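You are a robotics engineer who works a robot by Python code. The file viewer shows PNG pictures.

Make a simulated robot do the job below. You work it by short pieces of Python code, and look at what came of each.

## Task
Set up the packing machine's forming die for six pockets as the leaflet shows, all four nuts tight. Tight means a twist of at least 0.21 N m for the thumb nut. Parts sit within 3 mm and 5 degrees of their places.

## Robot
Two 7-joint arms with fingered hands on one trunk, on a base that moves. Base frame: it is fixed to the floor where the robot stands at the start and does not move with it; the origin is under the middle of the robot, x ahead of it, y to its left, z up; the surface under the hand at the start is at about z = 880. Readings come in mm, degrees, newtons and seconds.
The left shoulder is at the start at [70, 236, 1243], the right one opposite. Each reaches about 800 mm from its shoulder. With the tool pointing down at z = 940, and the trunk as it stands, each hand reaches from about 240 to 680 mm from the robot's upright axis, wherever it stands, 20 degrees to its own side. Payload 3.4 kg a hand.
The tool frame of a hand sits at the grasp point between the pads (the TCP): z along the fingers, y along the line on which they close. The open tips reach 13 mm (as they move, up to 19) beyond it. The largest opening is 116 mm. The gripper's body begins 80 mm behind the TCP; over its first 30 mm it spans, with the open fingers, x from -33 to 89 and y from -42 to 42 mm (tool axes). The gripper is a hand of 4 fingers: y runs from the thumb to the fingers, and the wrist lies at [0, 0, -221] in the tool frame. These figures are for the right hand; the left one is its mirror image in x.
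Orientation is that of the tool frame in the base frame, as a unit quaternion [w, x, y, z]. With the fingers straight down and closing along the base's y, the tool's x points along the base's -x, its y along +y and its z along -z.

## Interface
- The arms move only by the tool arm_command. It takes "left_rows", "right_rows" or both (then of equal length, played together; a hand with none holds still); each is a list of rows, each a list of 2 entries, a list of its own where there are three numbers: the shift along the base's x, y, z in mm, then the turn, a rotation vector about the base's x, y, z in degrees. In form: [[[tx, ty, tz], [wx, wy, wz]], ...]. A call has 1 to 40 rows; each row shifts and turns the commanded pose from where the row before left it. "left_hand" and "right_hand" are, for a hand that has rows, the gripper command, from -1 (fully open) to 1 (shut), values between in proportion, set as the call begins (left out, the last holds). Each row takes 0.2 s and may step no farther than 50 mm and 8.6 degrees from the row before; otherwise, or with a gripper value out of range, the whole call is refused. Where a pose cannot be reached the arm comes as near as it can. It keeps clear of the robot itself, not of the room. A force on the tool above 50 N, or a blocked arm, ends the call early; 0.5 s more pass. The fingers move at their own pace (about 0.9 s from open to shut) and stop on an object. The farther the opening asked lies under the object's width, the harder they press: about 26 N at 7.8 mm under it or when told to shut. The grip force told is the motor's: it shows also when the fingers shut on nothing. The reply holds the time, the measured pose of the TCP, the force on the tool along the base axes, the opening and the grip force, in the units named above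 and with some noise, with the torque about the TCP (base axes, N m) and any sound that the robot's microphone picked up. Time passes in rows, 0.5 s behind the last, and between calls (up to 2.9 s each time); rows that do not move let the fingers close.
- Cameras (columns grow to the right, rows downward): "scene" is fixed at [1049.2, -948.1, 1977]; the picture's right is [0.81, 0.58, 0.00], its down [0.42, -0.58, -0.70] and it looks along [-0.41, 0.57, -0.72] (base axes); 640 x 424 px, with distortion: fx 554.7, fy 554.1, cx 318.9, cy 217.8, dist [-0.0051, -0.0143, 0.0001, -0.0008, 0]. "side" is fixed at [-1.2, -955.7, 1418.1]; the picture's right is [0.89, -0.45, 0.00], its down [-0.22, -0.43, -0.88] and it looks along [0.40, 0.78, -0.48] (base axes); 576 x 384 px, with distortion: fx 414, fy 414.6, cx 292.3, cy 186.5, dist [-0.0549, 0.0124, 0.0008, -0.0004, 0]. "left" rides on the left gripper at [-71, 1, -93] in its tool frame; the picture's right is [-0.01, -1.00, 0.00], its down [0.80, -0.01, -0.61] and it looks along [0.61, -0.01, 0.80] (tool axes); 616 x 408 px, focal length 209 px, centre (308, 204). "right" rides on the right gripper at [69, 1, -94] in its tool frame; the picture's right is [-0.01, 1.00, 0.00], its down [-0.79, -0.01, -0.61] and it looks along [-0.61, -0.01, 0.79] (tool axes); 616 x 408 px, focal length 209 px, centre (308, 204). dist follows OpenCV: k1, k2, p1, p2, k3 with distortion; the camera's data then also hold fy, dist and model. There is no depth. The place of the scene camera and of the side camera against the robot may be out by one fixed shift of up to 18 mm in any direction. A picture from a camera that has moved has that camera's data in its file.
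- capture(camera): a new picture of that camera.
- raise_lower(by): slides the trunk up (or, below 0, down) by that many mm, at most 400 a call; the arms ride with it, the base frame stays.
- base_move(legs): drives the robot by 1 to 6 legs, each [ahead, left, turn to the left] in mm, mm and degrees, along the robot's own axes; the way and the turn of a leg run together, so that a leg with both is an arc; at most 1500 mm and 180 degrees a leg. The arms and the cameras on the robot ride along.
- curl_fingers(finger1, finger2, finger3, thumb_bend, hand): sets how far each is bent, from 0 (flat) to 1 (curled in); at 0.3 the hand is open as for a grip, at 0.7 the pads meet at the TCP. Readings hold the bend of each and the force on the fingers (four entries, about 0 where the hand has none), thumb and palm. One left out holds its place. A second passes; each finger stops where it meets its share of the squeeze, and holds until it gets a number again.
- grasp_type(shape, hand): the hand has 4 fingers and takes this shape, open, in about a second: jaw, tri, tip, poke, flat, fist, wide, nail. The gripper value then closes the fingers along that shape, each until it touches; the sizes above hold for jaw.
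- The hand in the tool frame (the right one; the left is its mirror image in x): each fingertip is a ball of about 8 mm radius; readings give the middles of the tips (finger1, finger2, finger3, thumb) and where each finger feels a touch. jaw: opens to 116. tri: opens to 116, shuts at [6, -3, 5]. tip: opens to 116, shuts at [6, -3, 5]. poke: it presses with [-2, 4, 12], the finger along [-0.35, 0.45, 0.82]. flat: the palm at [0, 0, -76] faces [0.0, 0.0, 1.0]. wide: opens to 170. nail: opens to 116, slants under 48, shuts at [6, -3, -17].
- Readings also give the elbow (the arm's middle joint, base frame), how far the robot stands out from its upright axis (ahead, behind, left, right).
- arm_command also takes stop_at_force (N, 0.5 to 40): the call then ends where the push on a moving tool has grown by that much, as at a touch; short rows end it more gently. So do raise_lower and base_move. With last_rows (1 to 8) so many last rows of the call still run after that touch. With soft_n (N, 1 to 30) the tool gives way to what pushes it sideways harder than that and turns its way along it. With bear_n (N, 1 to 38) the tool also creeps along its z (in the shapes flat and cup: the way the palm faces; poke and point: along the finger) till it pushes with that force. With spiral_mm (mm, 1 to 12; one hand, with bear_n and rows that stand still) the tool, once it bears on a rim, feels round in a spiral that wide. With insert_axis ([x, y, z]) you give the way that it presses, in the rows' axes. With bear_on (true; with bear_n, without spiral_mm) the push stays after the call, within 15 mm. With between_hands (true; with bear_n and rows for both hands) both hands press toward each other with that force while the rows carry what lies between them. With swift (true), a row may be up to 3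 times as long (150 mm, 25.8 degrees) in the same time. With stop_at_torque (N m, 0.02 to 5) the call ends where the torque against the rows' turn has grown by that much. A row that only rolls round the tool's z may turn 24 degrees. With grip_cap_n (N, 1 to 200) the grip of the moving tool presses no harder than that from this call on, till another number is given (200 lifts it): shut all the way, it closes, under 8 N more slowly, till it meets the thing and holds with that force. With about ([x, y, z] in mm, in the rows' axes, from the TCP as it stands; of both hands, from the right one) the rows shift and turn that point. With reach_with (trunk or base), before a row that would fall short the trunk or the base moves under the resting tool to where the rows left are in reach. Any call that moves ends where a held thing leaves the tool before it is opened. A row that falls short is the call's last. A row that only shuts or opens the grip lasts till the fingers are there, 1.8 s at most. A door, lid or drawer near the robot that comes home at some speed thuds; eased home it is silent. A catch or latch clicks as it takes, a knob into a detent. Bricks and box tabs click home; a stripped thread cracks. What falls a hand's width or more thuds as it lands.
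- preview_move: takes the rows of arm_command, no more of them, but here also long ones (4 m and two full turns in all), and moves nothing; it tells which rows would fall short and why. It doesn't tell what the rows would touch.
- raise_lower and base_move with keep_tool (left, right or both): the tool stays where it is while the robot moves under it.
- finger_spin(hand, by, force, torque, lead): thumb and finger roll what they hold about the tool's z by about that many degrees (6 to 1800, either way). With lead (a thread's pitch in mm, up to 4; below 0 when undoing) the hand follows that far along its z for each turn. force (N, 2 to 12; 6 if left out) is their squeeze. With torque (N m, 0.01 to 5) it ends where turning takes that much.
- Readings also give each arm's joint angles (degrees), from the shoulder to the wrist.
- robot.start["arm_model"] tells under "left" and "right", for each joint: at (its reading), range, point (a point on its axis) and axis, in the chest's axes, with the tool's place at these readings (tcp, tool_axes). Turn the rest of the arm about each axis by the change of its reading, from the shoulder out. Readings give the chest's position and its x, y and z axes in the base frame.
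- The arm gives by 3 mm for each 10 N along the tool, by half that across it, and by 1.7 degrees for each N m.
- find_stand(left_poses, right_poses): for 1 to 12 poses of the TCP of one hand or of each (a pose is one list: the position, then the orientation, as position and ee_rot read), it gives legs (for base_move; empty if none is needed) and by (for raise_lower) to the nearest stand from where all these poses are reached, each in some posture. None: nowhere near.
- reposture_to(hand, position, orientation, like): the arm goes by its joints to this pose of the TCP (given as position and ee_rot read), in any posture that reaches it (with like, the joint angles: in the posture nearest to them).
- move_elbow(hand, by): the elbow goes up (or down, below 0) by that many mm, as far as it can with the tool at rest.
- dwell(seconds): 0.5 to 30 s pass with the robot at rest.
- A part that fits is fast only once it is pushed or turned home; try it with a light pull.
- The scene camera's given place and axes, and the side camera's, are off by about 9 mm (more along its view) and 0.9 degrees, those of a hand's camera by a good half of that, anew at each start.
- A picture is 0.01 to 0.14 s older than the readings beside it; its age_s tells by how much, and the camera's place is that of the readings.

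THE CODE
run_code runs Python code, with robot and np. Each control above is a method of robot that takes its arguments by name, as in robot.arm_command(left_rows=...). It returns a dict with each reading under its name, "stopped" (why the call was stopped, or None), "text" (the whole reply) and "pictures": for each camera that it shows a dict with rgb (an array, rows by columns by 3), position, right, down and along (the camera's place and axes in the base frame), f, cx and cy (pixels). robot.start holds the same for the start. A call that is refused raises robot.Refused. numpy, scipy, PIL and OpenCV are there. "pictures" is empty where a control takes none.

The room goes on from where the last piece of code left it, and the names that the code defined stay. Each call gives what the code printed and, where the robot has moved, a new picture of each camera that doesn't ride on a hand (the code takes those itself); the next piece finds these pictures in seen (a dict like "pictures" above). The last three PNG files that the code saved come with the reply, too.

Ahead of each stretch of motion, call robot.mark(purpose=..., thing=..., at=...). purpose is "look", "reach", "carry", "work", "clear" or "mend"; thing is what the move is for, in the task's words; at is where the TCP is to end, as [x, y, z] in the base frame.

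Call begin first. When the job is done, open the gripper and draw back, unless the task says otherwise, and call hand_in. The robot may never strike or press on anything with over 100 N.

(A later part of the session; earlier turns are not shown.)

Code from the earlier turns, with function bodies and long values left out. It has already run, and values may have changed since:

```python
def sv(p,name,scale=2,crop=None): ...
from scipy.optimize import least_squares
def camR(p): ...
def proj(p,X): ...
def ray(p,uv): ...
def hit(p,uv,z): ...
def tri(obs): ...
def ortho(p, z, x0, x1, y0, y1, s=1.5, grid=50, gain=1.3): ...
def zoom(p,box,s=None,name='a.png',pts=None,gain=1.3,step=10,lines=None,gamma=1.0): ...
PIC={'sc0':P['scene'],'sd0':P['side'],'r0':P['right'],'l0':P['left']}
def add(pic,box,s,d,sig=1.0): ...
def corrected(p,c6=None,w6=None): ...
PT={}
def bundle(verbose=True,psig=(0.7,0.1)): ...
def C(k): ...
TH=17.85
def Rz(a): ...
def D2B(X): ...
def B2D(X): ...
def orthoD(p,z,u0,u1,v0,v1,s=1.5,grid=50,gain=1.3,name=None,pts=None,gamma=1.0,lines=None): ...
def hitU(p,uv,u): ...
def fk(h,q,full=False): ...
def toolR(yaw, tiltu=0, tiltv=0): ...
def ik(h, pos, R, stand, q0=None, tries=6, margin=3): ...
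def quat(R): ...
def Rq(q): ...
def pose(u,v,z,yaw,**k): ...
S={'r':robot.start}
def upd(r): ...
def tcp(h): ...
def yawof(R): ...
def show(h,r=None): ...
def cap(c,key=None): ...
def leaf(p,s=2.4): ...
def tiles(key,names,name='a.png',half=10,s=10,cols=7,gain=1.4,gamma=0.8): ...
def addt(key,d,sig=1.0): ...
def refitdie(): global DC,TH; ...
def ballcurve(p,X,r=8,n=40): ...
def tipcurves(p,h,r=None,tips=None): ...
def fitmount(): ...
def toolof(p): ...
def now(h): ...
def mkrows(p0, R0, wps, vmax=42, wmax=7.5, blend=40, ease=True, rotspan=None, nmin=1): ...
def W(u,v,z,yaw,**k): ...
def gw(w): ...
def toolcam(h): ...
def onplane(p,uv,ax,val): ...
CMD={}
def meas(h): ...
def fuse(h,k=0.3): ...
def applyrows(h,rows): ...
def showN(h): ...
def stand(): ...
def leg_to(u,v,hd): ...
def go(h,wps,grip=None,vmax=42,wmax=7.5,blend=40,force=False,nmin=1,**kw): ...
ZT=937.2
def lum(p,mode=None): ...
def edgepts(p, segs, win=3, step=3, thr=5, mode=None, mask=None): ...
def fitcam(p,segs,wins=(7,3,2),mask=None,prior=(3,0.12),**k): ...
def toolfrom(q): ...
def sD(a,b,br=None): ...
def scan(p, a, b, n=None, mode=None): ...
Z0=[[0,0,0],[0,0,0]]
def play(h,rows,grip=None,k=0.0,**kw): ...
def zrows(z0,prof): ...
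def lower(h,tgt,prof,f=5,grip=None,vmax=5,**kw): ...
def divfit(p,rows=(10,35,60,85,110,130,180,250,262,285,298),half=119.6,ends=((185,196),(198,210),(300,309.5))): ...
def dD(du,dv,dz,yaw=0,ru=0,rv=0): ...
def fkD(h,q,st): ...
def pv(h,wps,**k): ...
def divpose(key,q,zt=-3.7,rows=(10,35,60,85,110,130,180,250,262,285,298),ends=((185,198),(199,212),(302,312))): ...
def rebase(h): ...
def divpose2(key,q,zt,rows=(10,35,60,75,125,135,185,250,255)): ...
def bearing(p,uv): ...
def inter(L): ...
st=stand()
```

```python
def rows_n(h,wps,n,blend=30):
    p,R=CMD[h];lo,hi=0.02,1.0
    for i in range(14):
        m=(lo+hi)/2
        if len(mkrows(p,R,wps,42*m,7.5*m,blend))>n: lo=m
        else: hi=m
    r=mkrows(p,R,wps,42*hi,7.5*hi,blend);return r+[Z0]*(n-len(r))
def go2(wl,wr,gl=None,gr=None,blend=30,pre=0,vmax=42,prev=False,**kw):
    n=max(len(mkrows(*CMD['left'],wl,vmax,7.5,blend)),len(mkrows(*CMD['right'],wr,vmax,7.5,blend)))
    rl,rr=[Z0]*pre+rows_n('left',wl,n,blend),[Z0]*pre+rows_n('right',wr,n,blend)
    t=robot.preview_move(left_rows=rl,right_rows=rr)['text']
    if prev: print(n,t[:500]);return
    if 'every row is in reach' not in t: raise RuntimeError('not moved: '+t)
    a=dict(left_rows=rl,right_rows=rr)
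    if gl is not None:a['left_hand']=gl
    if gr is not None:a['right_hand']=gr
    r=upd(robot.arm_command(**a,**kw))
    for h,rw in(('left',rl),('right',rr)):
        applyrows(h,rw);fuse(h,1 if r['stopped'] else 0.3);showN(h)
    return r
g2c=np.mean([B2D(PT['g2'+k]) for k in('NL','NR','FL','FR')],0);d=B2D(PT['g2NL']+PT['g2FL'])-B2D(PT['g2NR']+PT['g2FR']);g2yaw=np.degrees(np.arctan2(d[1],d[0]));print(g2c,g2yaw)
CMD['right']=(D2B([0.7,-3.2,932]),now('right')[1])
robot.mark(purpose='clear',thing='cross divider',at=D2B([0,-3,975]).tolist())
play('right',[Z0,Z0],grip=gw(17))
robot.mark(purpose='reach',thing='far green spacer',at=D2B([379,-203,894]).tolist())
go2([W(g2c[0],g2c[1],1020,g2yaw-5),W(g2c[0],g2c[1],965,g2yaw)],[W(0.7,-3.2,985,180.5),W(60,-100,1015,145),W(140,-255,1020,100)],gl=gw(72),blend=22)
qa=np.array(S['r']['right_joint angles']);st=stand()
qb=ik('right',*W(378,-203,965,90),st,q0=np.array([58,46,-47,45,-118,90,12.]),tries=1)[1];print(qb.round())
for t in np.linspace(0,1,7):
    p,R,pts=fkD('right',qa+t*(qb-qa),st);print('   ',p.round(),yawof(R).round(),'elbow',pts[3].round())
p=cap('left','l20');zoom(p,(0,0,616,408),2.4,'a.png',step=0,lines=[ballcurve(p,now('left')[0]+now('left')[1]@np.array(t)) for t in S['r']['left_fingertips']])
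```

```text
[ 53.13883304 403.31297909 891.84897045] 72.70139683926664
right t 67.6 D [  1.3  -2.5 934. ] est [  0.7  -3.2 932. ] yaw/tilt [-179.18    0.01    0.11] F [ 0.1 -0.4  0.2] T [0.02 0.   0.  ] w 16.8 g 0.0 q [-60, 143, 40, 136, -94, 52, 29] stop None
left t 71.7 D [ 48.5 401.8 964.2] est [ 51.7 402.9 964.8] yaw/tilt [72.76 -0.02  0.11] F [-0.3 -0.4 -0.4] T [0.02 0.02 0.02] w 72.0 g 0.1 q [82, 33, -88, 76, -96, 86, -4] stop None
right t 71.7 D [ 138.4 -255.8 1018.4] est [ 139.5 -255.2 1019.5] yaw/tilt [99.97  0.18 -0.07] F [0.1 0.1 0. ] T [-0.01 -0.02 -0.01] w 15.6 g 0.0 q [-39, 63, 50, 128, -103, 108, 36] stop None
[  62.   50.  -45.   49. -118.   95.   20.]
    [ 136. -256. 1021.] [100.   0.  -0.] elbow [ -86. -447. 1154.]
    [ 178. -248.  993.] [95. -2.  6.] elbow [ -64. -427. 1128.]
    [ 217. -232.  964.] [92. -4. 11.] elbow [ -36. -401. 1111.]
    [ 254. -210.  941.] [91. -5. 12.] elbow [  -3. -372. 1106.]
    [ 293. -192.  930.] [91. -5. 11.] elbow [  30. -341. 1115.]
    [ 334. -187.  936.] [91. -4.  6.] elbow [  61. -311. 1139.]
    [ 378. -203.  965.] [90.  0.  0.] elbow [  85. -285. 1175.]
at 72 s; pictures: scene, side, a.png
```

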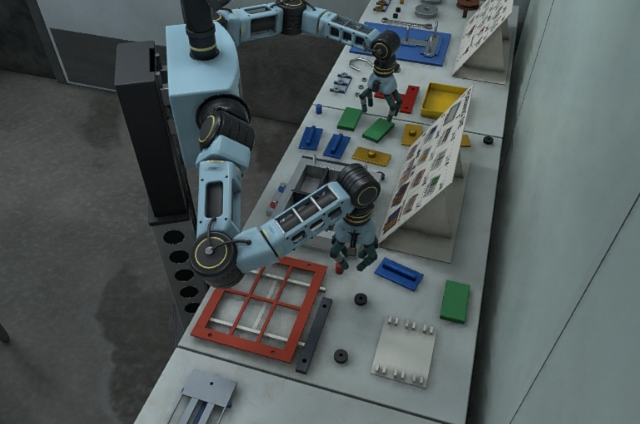

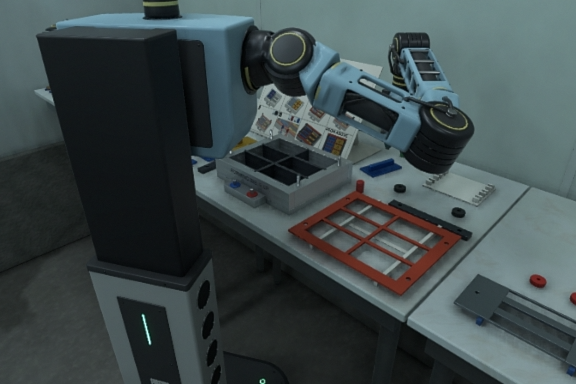

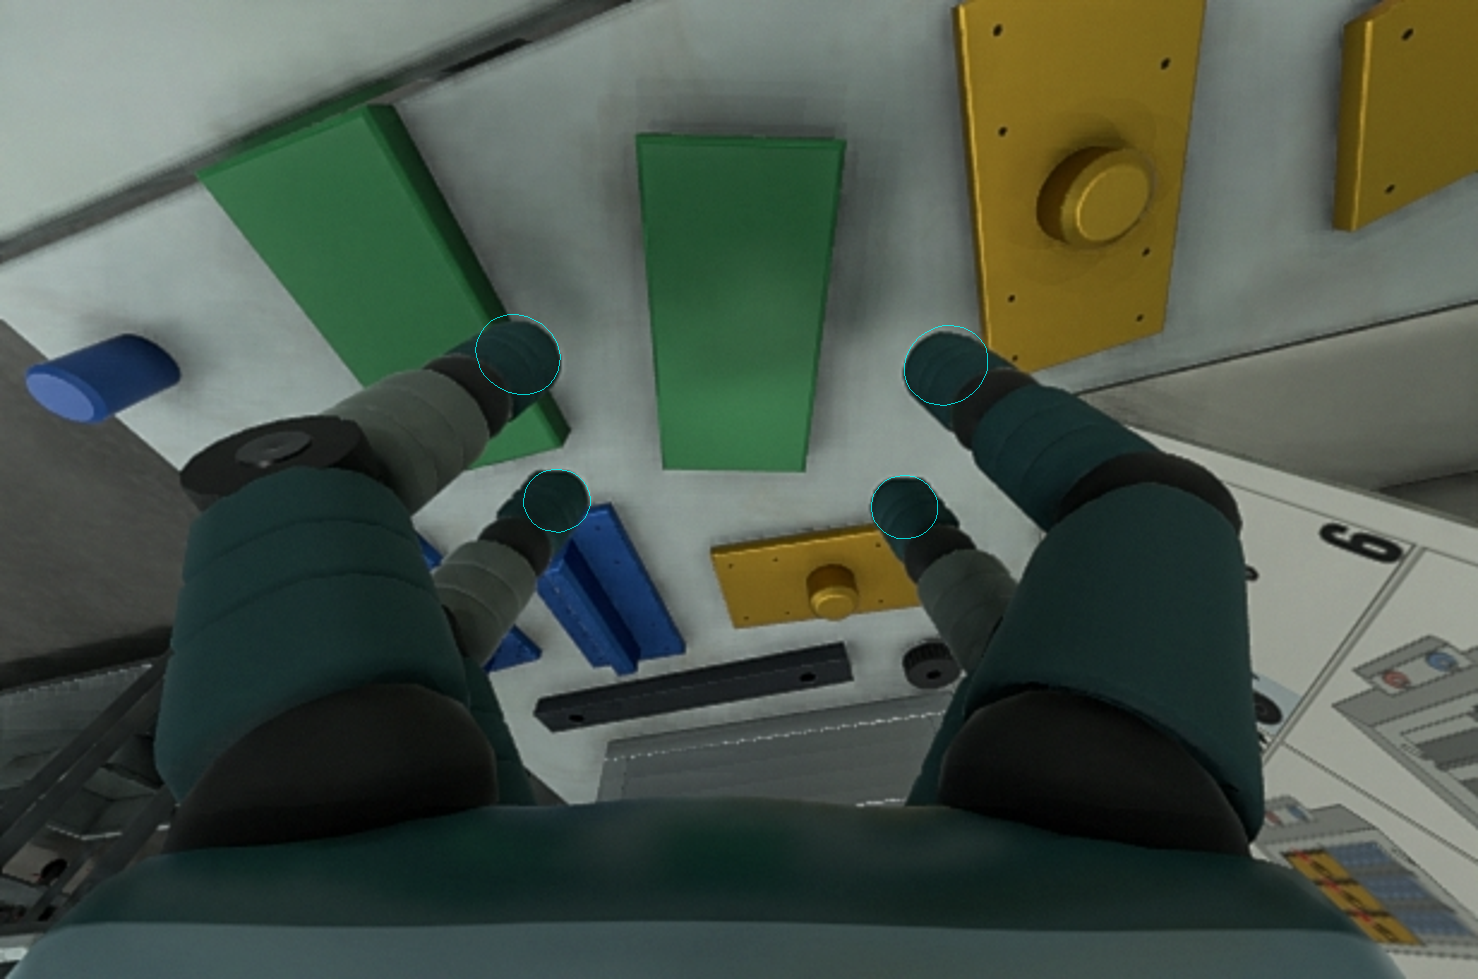

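```python
tg=W(335,-207,1015,90)
e,qb=ik('right',*tg,st,q0=np.array([55,55,-42,65,-112,98,25.]),tries=1);print(e,qb.round())
zs=[]
for t in np.linspace(0,1,7):
    p,R,pts=fkD('right',qa+t*(qb-qa),st);print('   ',p.round(),yawof(R).round(),'elbow',pts[3].round());zs.append((p[2],p[1]))
if min(z for z,v in zs)>965 and max(v for z,v in zs)<-170:
    off=tcp('right')[0]-now('right')[0]
    r=upd(robot.reposture_to(hand='right',position=(tg[0]+off).tolist(),orientation=quat(tg[1]),like=qb.tolist()));rebase('right');showN('right')
    go('right',[W(376,-203,975,90),W(378.5,-203,945,90)],grip=gw(70),blend=20)
    p=cap('right','r21');zoom(p,(0,0,616,408),2.4,'a.png',step=0,lines=[ballcurve(p,now('right')[0]+now('right')[1]@np.array(t)) for t in S['r']['right_fingertips']])
    orthoD(p,891.8,335,425,-270,-135,9,grid=10,name='b.png',gamma=0.7)
    print(S['r']['right_fingertips'])
```

```text
2.757593092662998e-05 [  56.   61.  -40.   71. -111.  102.   31.]
    [ 136. -256. 1021.] [100.   0.  -0.] elbow [ -86. -447. 1154.]
    [ 168. -240. 1005.] [97. -2.  5.] elbow [ -62. -430. 1136.]
    [ 200. -222.  992.] [96. -3.  7.] elbow [ -34. -410. 1127.]
    [ 232. -205.  985.] [95. -4.  8.] elbow [  -6. -389. 1127.]
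    [ 265. -195.  985.] [94. -4.  7.] elbow [  21. -369. 1137.]
    [ 300. -194.  994.] [93. -2.  4.] elbow [  45. -350. 1156.]
    [ 335. -207. 1015.] [90.  0.  0.] elbow [  64. -335. 1182.]
right t 75.2 D [ 336.3 -208.1 1013.9] est [ 336.3 -208.1 1013.9] yaw/tilt [89.85  0.02  0.11] F [0.3 0.1 0. ] T [0.01 0.02 0.  ] w 15.6 g 0.1 q [55, 62, -39, 73, -111, 102, 31] stop None
right t 76.5 D [ 375.5 -200.4  947.3] est [ 377.6 -202.2  945.7] yaw/tilt [90.3  -0.06 -0.03] F [ 0.5 -0.3 -0.5] T [0.   0.01 0.  ] w 69.8 g 0.1 q [59, 51, -44, 52, -118, 93, 21] stop None
[[18.9, 42.1, 4.7], [-18.0, 43.0, 3.9], [-18.6, -42.9, 5.0], [19.1, -43.6, 5.5]]
at 76 s; pictures: scene, side, a.png, b.png
```

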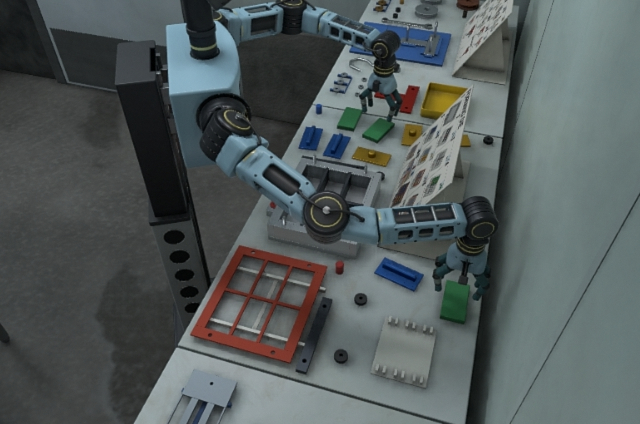

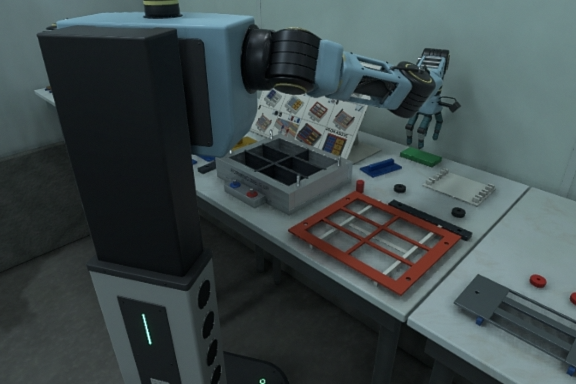

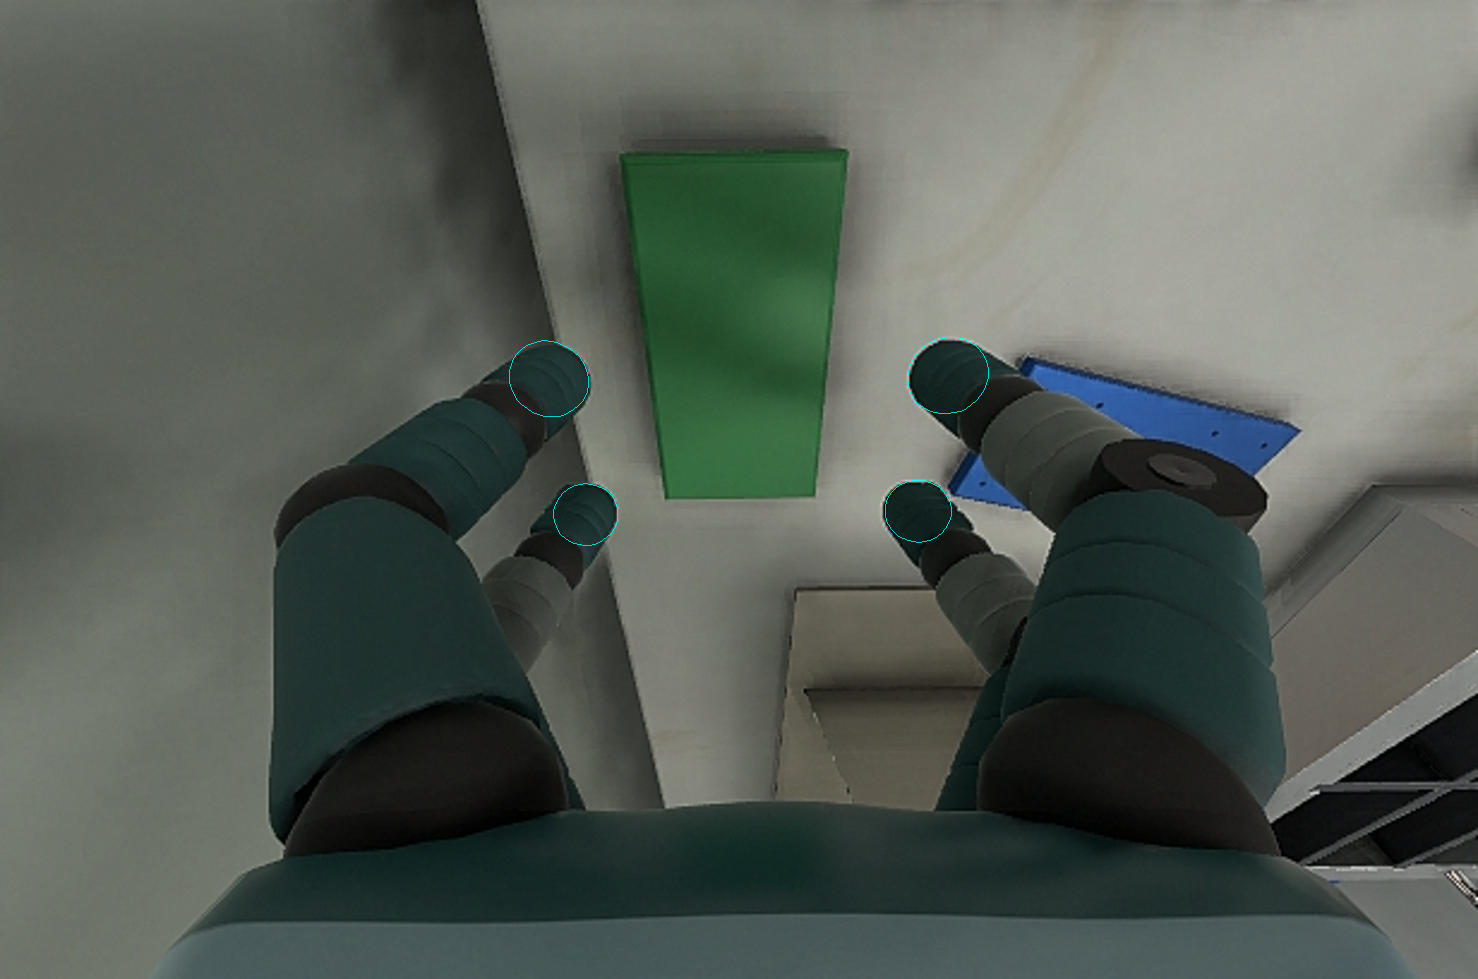

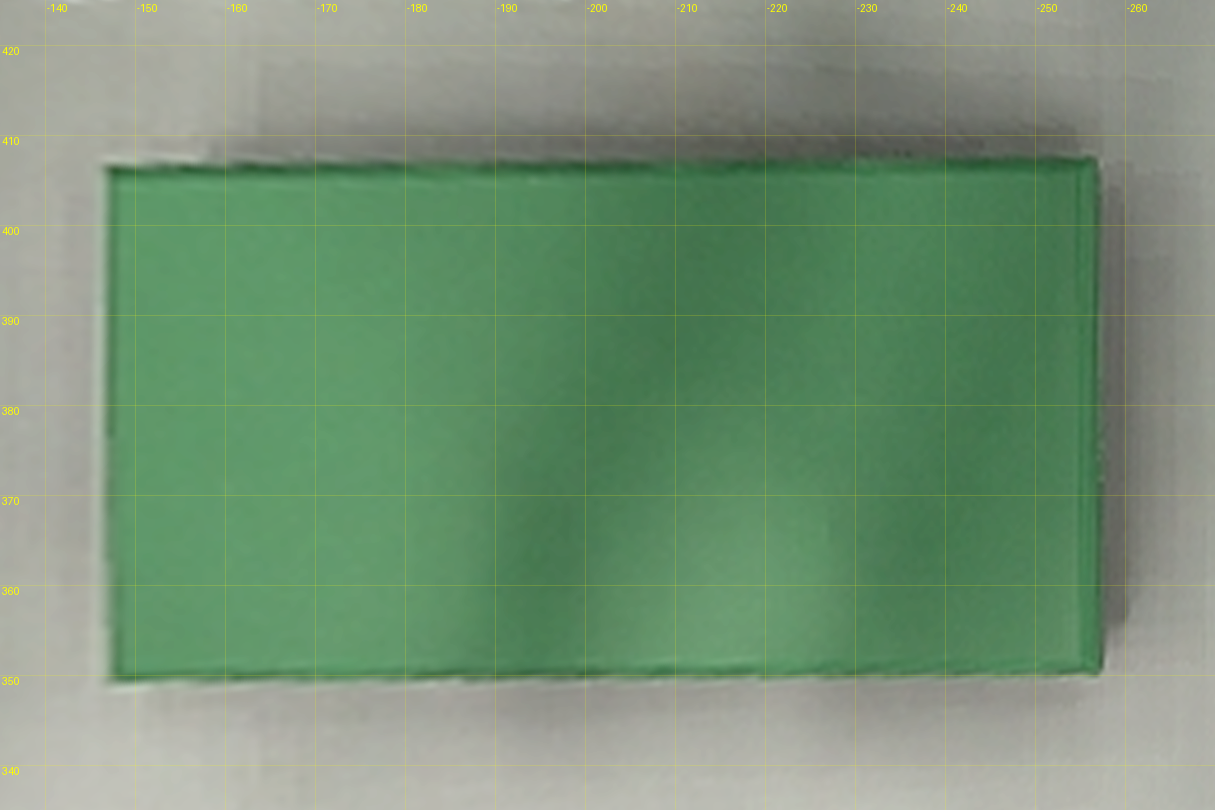

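```python
rebase('right');CMD['right']=(CMD['right'][0]+np.array([0,0,-0.8]),CMD['right'][1])
robot.mark(purpose='reach',thing='far green spacer',at=D2B([378.3,-201.7,895]).tolist())
go('right',[W(378.3,-201.7,925,90.55),W(378.3,-201.7,899,90.55)],vmax=20)
r=play('right',zrows(899,[(888,1.0)]),stop_at_force=2.5)
print(r['right_fingertips'],r['right_finger forces'],r.get('right_touch'))
p=cap('right','r22');orthoD(p,891.8,335,425,-270,-135,9,grid=10,name='b.png',gamma=0.7)
```

```text
right t 77.9 D [ 379.8 -203.3  899.3] est [ 378.8 -202.2  899.1] yaw/tilt [90.35 -0.2   0.09] F [-0.1  0.3 -0.3] T [0.   0.01 0.  ] w 69.9 g 0.1 q [57, 47, -45, 43, -119, 86, 18] stop None
right t 80.4 D [ 380.8 -202.8  891.9] est [ 380.8 -200.5  891.9] yaw/tilt [90.35 -0.02  0.09] F [ 0.3 -1.5  0.2] T [-0.02 -0.02 -0.03] w 70.5 g 0.0 q [57, 46, -46, 41, -119, 85, 17] stop stopped in row 10 (right hand): the force on the tool changed by as much as was asked; the commanded pose now lies on the row's line, as far along as the tool got
    stopped in row 10 (right hand) the force on the tool changed by as much as was asked; the commanded pose now lies on the row's line, as far along as the tool got
[[19.1, 43.3, 5.2], [-19.4, 42.8, 5.1], [-18.6, -42.9, 5.0], [19.1, -43.6, 5.5]] [0.4, 0.2, 0.0, 0.0, 0.0, 0.1] [[18.5, 46.4, 12.9], [-19.2, 36.2, 5.0], None, None]
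at 80 s; pictures: scene, side, b.png
```

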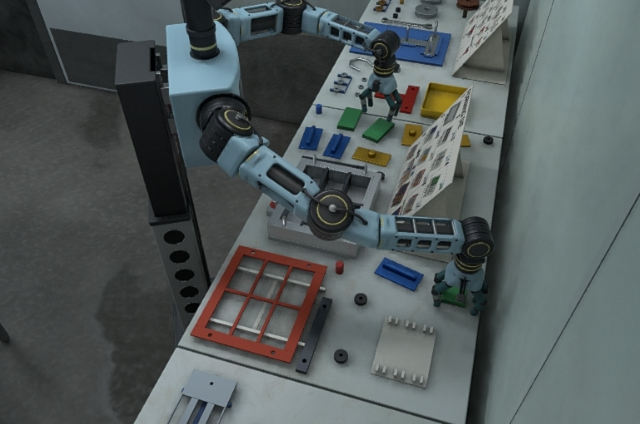

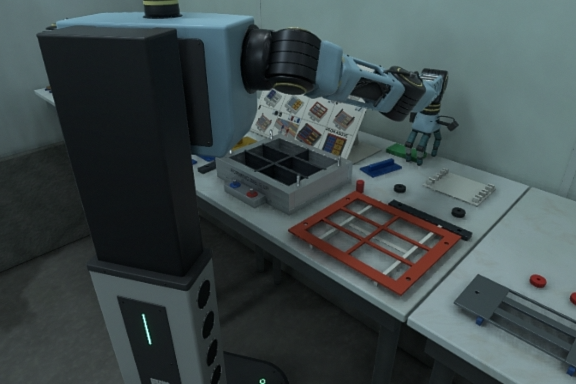

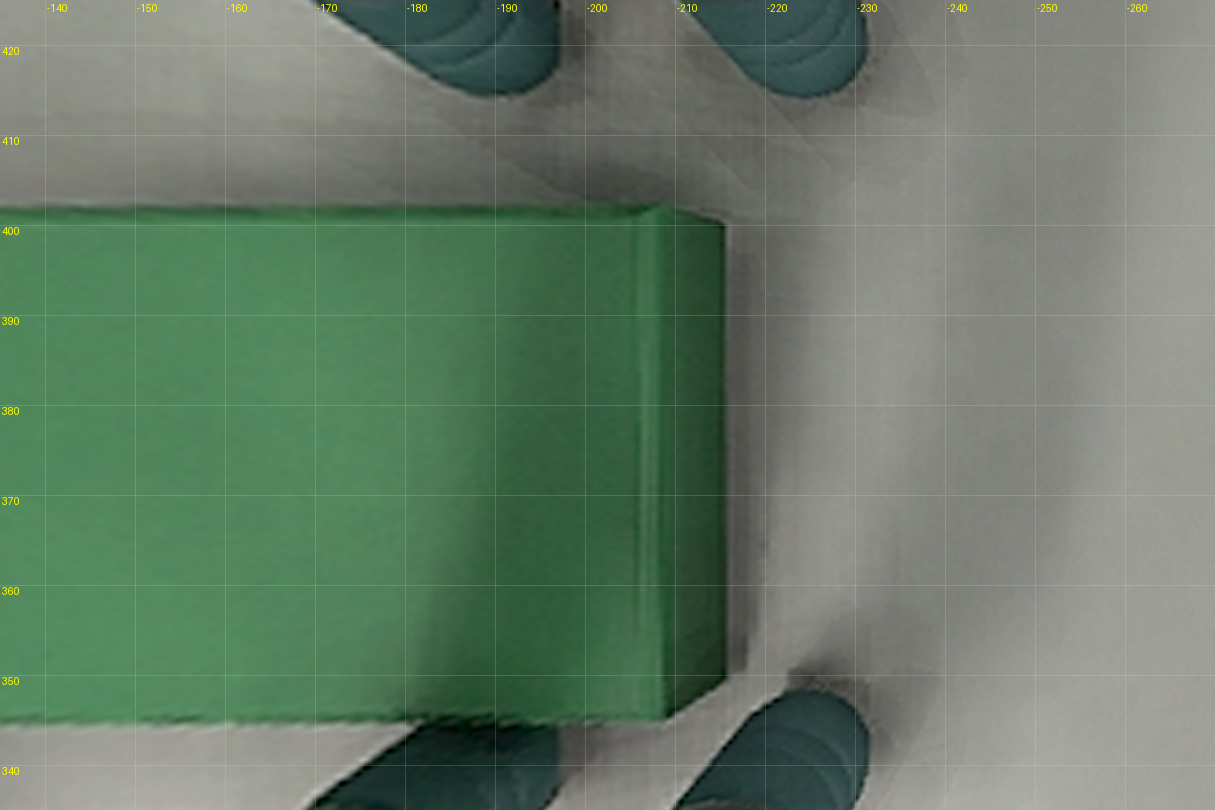

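```python
zoom(PIC['r22'],(0,0,616,408),2.4,'a.png',step=0)
def fixed(c,key=None):
    p=dict(robot.capture(camera=c)['pictures'][c]);p['cam']=c
    if key: PIC[key]=p
    return corrected(p)
zoom(fixed('side'),(370,100,470,190),12,'b.png',gamma=0.7);zoom(fixed('scene'),(410,220,520,340),9,'c.png',gamma=0.7)
print(S['r']['text'])
```

```text
clock: 80.4
left_position: [348.7, 343.9, 964.1]
left_ee_rot: [-0.001, 0.713, -0.702, -0.001]
left_contact_force: [-0.3, -0.5, 0.4]
left_wrist_torque: [0.02, -0.03, -0.01]
left_width: 72.0
left_gripper_force: 0.1
left_shape: jaw
left_bend: [0.45, 0.45, 0.45, 0.46]
left_finger forces: [0.1, 0.0, 0.1, 0.1, 0.0, 0.1]
left_fingertips: [[-19.4, 44.3, 5.5], [19.4, 44.1, 5.7], [18.4, -44.0, 4.1], [-19.5, -44.2, 4.0]]
left_joint angles: [81.6, 33.5, -88.3, 76.3, -96.3, 85.4, -4.1]
left_elbow: [47.0, 287.2, 1213.4]
right_position: [851.2, -124.4, 894.0]
right_ee_rot: [0.0, 0.812, -0.584, 0.0]
right_contact_force: [0.7, -1.3, 0.2]
right_wrist_torque: [-0.01, -0.02, -0.03]
right_width: 70.5
right_gripper_force: 0.0
right_shape: jaw
right_bend: [0.46, 0.46, 0.46, 0.46]
right_finger forces: [0.4, 0.2, 0.0, 0.0, 0.0, 0.1]
right_fingertips: [[19.1, 43.3, 5.2], [-19.4, 42.8, 5.1], [-18.6, -42.9, 5.0], [19.1, -43.6, 5.5]]
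right_touch: [[18.5, 46.4, 12.9], [-19.2, 36.2, 5.0], -, -]
right_joint angles: [57.4, 46.0, -45.7, 41.0, -118.8, 85.3, 16.9]
right_elbow: [588.8, -278.3, 1153.7]
right joints allow a turn about the tool's z of: [160.0, -190.0]
trunk travel left (down, up): [-755.0, 185.0]
robot x, y, heading: [109.4, -186.9, 48.2]
stands out: [633.0, 263.0, 428.0, 597.0]
chest position: [111.2, -185.3, 1246.2]
chest axes: [[0.67, 0.7423, -0.0031], [-0.7423, 0.67, 0.0007], [0.0026, 0.0019, 1.0]]
stopped in row 10 (right hand): the force on the tool changed by as much as was asked; the commanded pose now lies on the row's line, as far along as the tool got
at 80 s; pictures: a.png, b.png, c.png
```

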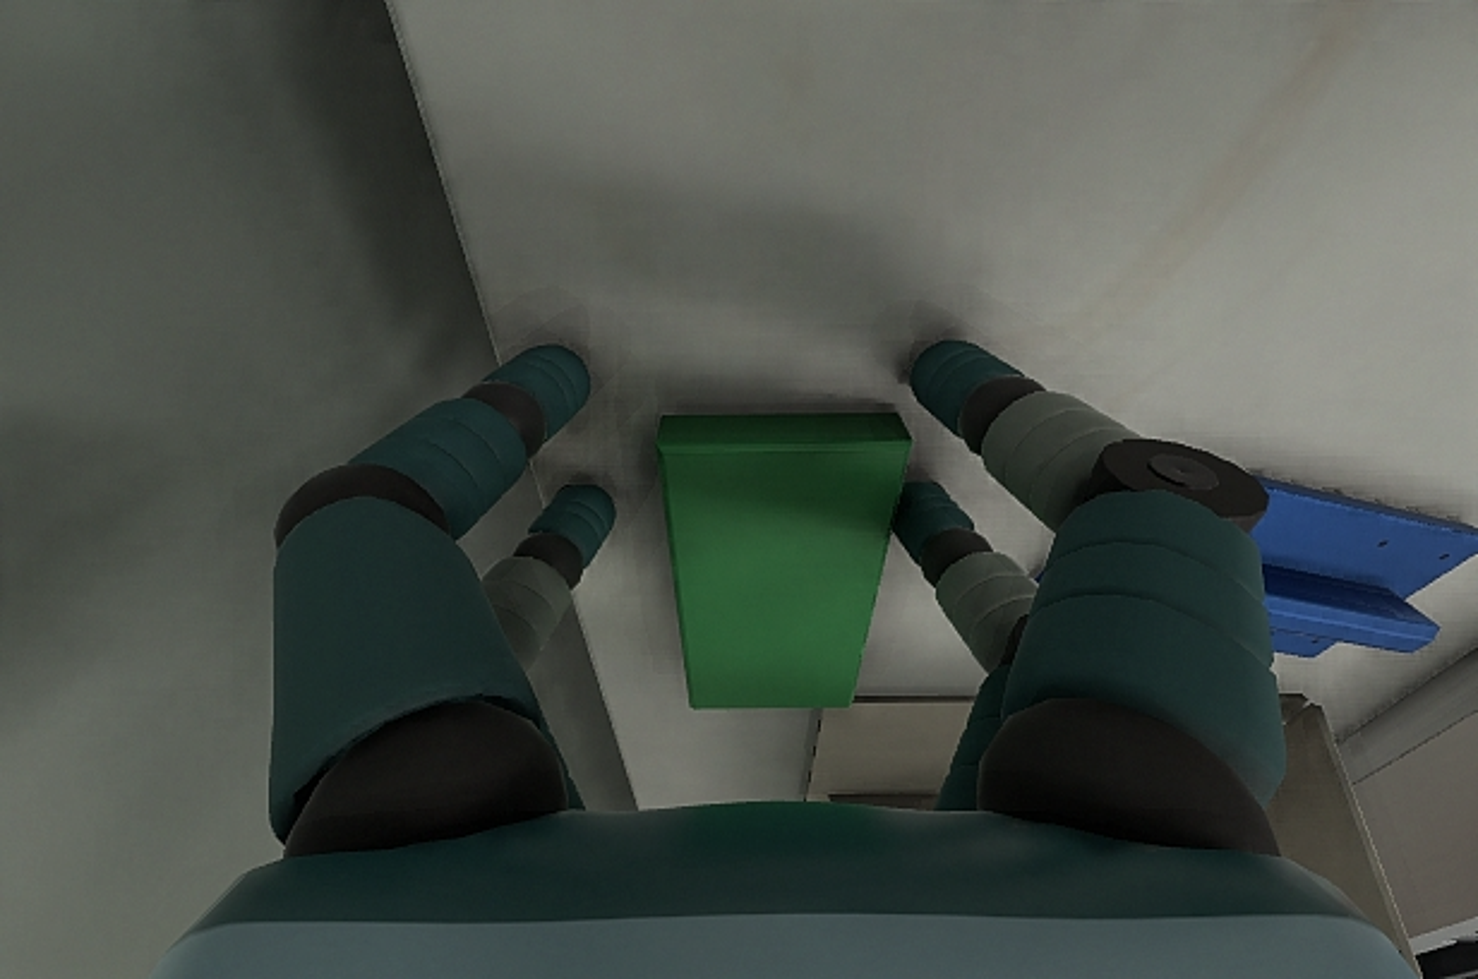

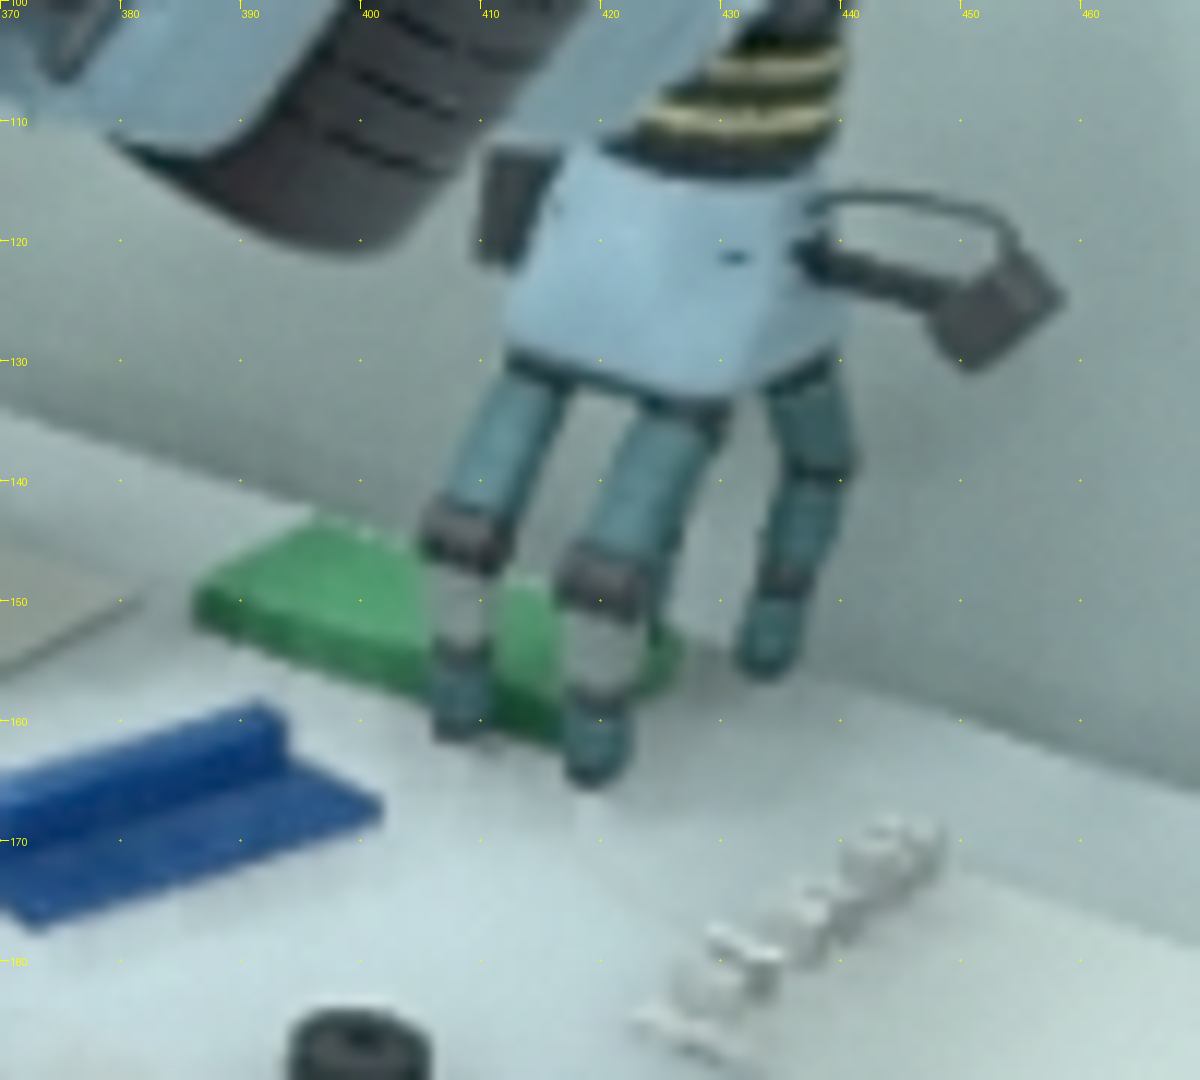

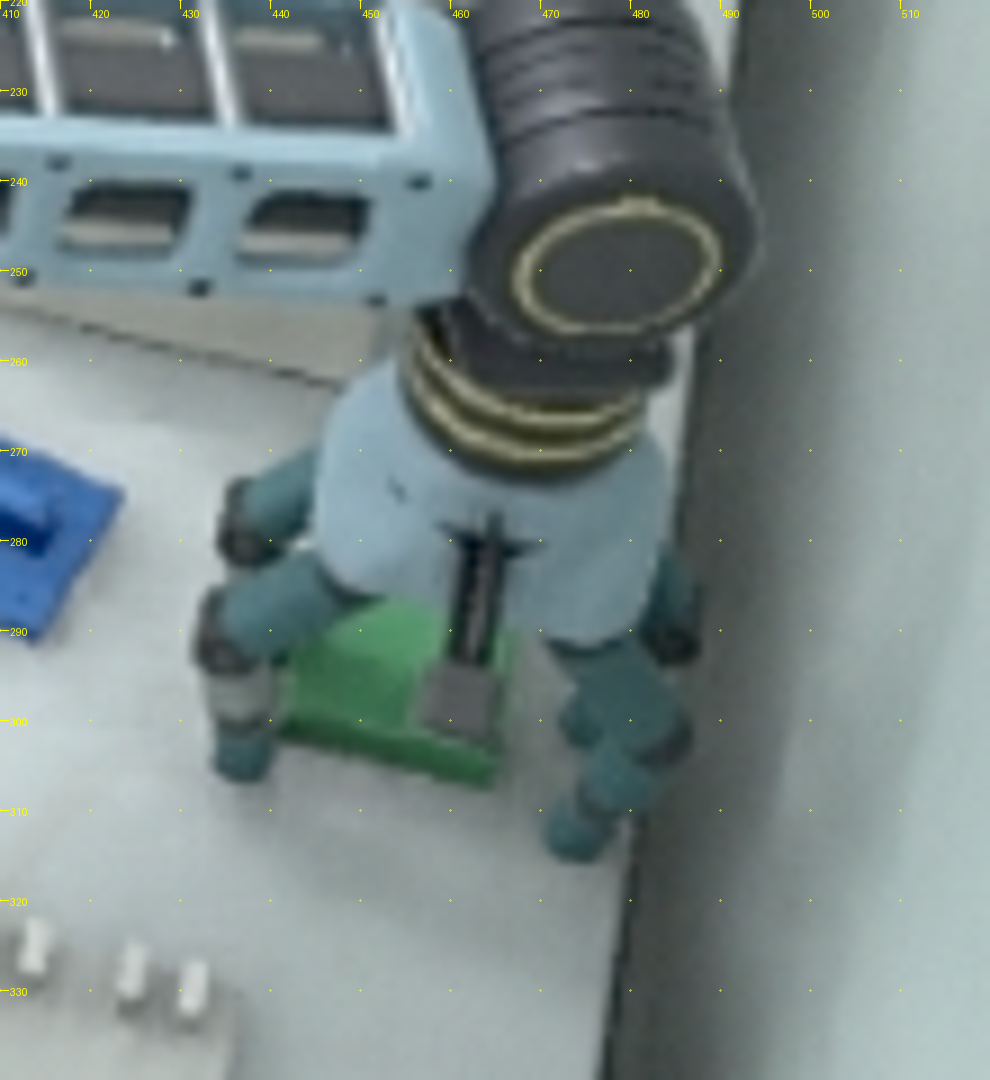

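```python
def gmode(a): return a[...,1]-0.5*(a[...,0]+a[...,2])
def bmode(a): return a[...,2]-0.5*(a[...,0]+a[...,1])
def ymode(a): return 0.5*(a[...,0]+a[...,1])-a[...,2]
def rectfit(p,c,yaw,z,L,Wd,mode=None,wins=(6,3,2),sides='FNLR',thr=4,verbose=True,spans=None):
    # rectangle with length L along die yaw direction (deg from +u); edges fitted one by one
    ex=np.array([np.cos(np.radians(yaw)),np.sin(np.radians(yaw)),0]);ey=np.array([ex[1],-ex[0],0]);c=np.array([c[0],c[1],z],float)
    x=np.array([c[0],c[1],yaw,L,Wd],float)
    for win in wins:
        ex=np.array([np.cos(np.radians(x[2])),np.sin(np.radians(x[2])),0]);ey=np.array([ex[1],-ex[0],0]);c=np.array([x[0],x[1],z]);segs=[];lab=[]
        for s in sides:
            n,t,hn,ht={'F':(ey,ex,x[4]/2,x[3]/2),'N':(-ey,ex,x[4]/2,x[3]/2),'L':(ex,ey,x[3]/2,x[4]/2),'R':(-ex,ey,x[3]/2,x[4]/2)}[s]
            for a,b in (spans or {}).get(s,[(-0.88,0.88)]):
                segs.append(sD(c+n*hn+t*ht*a,c+n*hn+t*ht*b,-n if mode else None));lab.append(s)
        E=edgepts(p,segs,win,mode=mode,thr=thr);Q=np.array([B2D(hit(p,e[1],z)) for e in E]);K=np.array([lab[e[3]] for e in E])
        def f(x):
            ex=np.array([np.cos(np.radians(x[2])),np.sin(np.radians(x[2]))]);ey=np.array([ex[1],-ex[0]]);d=Q[:,:2]-x[:2];a,b=d@ex,d@ey
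            r=np.where(K=='F',b-x[4]/2,np.where(K=='N',-b-x[4]/2,np.where(K=='L',a-x[3]/2,-a-x[3]/2)))
            return np.concatenate([r/0.3,[(x[3]-L)/3,(x[4]-Wd)/3]])
        s_=least_squares(f,x,loss='soft_l1');x=s_.x
    if verbose: print('rect c',x[:2].round(2),'yaw',x[2].round(2),'L,W',x[3:].round(2),{s:int((K==s).sum()) for s in sides},'rms',(0.3*np.sqrt(np.median(s_.fun**2))).round(2))
    return x
rectfit(C('r21'),(378.3,-202),90.5,891.8,109,57,gmode)
x=rectfit(C('r22'),(373.7,-154),90,891.8,109,57,gmode,sides='FNL')
p=C('r22');print(B2D(now('right')[0]));orthoD(p,891.8,335,425,-230,-85,8,grid=10,name='b.png',gamma=0.7)
```

```text
rect c [ 378.23 -201.99] yaw 90.49 L,W [110.39  57.19] {'F': 42, 'N': 42, 'L': 18, 'R': 27} rms 0.11
rect c [ 373.17 -151.65] yaw 90.31 L,W [109.    57.14] {'F': 31, 'N': 31, 'L': 19} rms 0.12
[ 380.83731848 -202.82581516  891.86951281]
at 80 s; pictures: b.png
```

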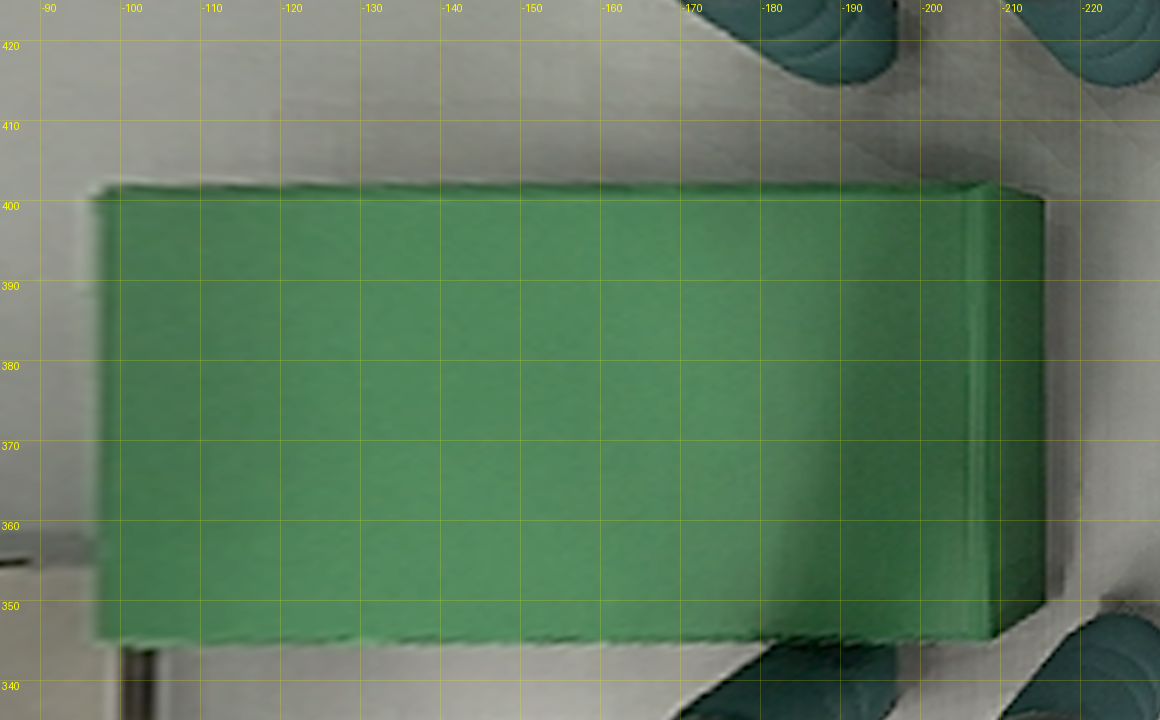

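```python
rebase('right')
robot.mark(purpose='mend',thing='far green spacer',at=D2B([373.2,-152.6,894.6]).tolist())
go('right',[W(375,-199,896,90.3),W(373.2,-175,896,90.3),W(373.2,-152.6,894.6,90.3)],vmax=18,blend=8)
p=cap('right','r23');x=rectfit(p,(373.2,-152.6),90.3,891.8,109,57,gmode,sides='FNLR')
zoom(p,(0,0,616,408),2.4,'a.png',step=0)
```

```text
right t 81.9 D [ 373.  -152.1  894.7] est [ 373.1 -152.4  894.6] yaw/tilt [90.36 -0.09 -0.03] F [-0.2  0.1 -0.2] T [ 0.04 -0.01  0.01] w 69.8 g 0.0 q [57, 43, -47, 46, -120, 87, 24] stop None
rect c [ 374.4  -153.63] yaw 90.33 L,W [110.58  57.02] {'F': 52, 'N': 53, 'L': 23, 'R': 40} rms 0.13
at 82 s; pictures: scene, side, a.png
```

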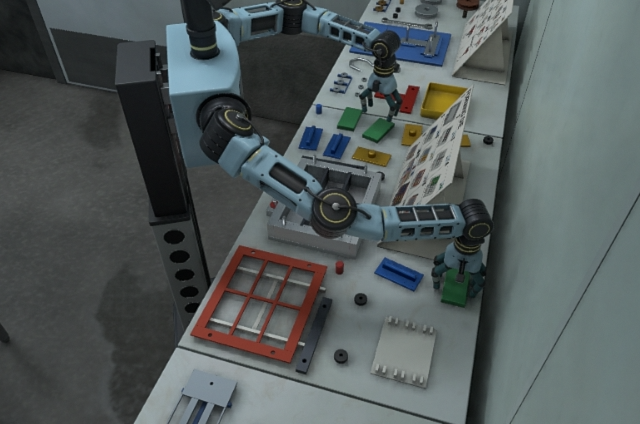

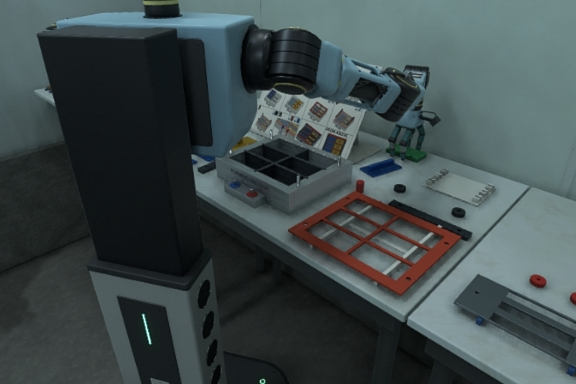

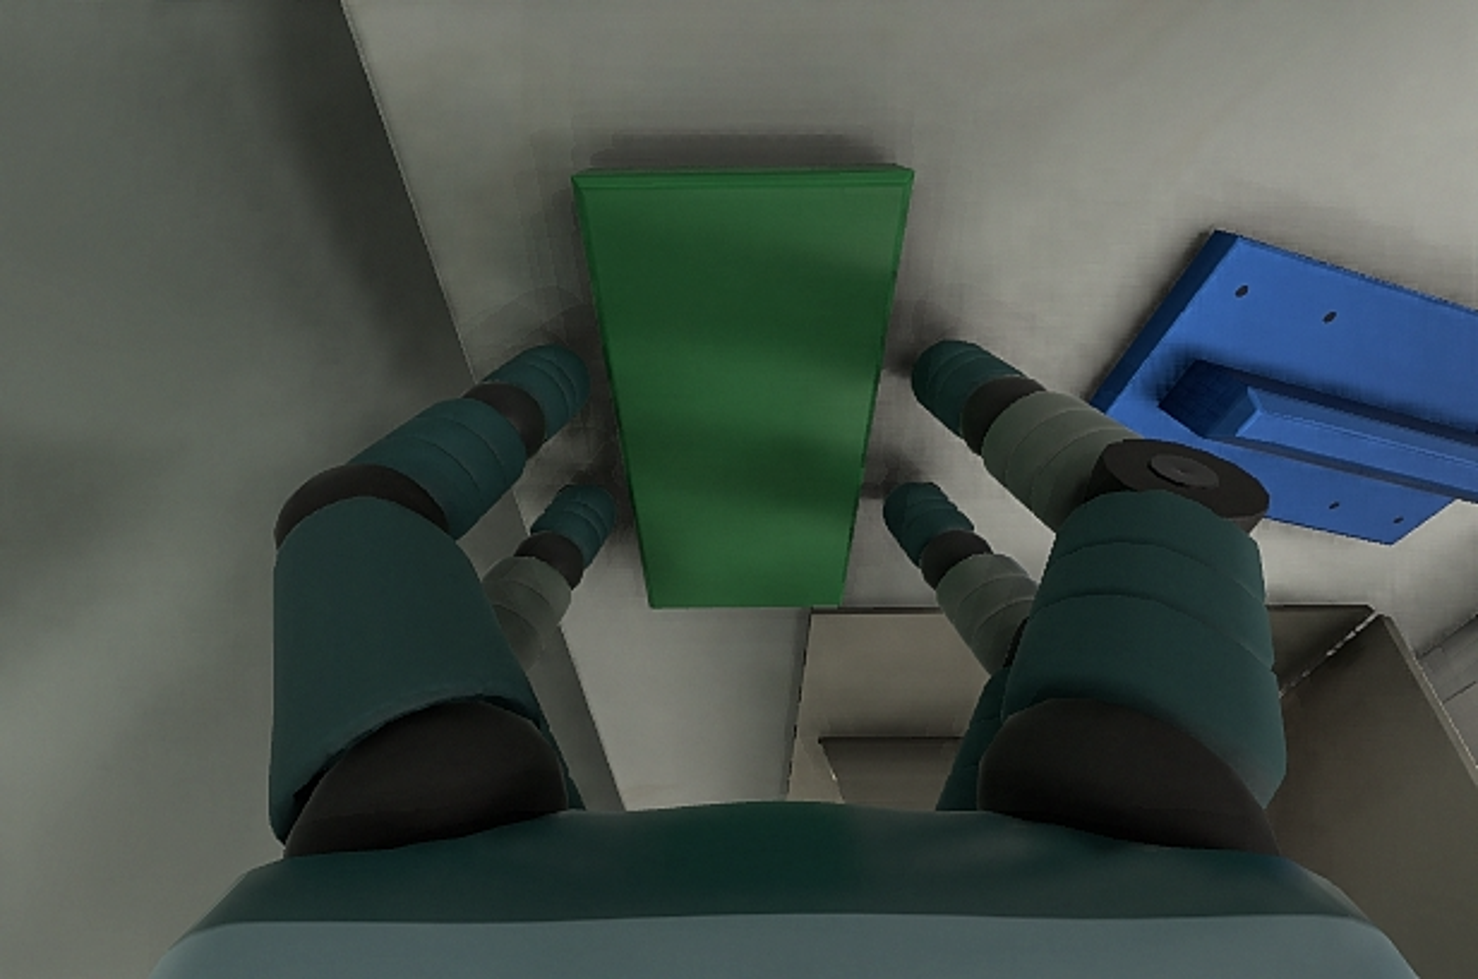

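```python
robot.mark(purpose='reach',thing='far green spacer',at=D2B([374,-153,894.6]).tolist())
r=play('right',[dD(1,-0.5,0),Z0,Z0],grip=1,grip_cap_n=12);print(r['right_fingertips'],r['right_finger forces'],r.get('right_touch'))
p=cap('right','r24');rectfit(p,(374,-153),90.3,891.8,109,57,gmode)
PU,PV=66.3,59.3
if min(r['right_finger forces'][i] for i in (0,1,2,4))>4:
    robot.mark(purpose='carry',thing='far green spacer',at=D2B([PU,PV,950]).tolist())
    go('right',[W(372,-156,935,90.3),W(300,-178,985,90.2),W(120,-165,1000,90),W(PU,-10,995,90),W(PU,PV-2.7,966,90)],vmax=34,blend=30)
    print(S['r']['right_finger forces'])
    p=cap('right','r25');zoom(p,(0,0,616,408),2.4,'a.png',step=0);orthoD(p,ZT,-10,130,-40,150,7,grid=10,name='b.png',gamma=0.7)
```

```text
right t 83.1 D [ 372.9 -154.3  894.2] est [ 374.1 -152.9  894.6] yaw/tilt [90.28 -0.05  0.04] F [-0.   0.1  0. ] T [-0.02  0.02  0.01] w 52.4 g 12.2 q [58, 43, -47, 46, -120, 87, 24] stop None
[[19.2, 33.9, 4.8], [-18.1, 33.7, 4.8], [-19.1, -33.9, 4.8], [18.7, -33.8, 3.9]] [5.1, 5.3, 4.7, 0.0, 5.7, 0.1] [[18.2, 28.5, 5.0], [-19.0, 28.3, 4.0], [-18.6, -28.1, 4.8], [18.9, -28.4, 3.9]]
rect c [ 372.92 -154.58] yaw 89.99 L,W [109.    56.85] {'F': 51, 'N': 51, 'L': 23, 'R': 0} rms 0.18
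right t 88.1 D [ 66.2  57.3 965. ] est [ 66.3  56.8 965.7] yaw/tilt [90.2  -0.03  0.02] F [-0.7 -0.3 -1.8] T [ 0.02 -0.01  0.  ] w 51.8 g 12.0 q [57, 41, -66, 117, -111, 102, 98] stop None
[10.4, 10.5, 10.1, 0.0, 10.8, 0.0]
at 88 s; pictures: scene, side, a.png, b.png
```

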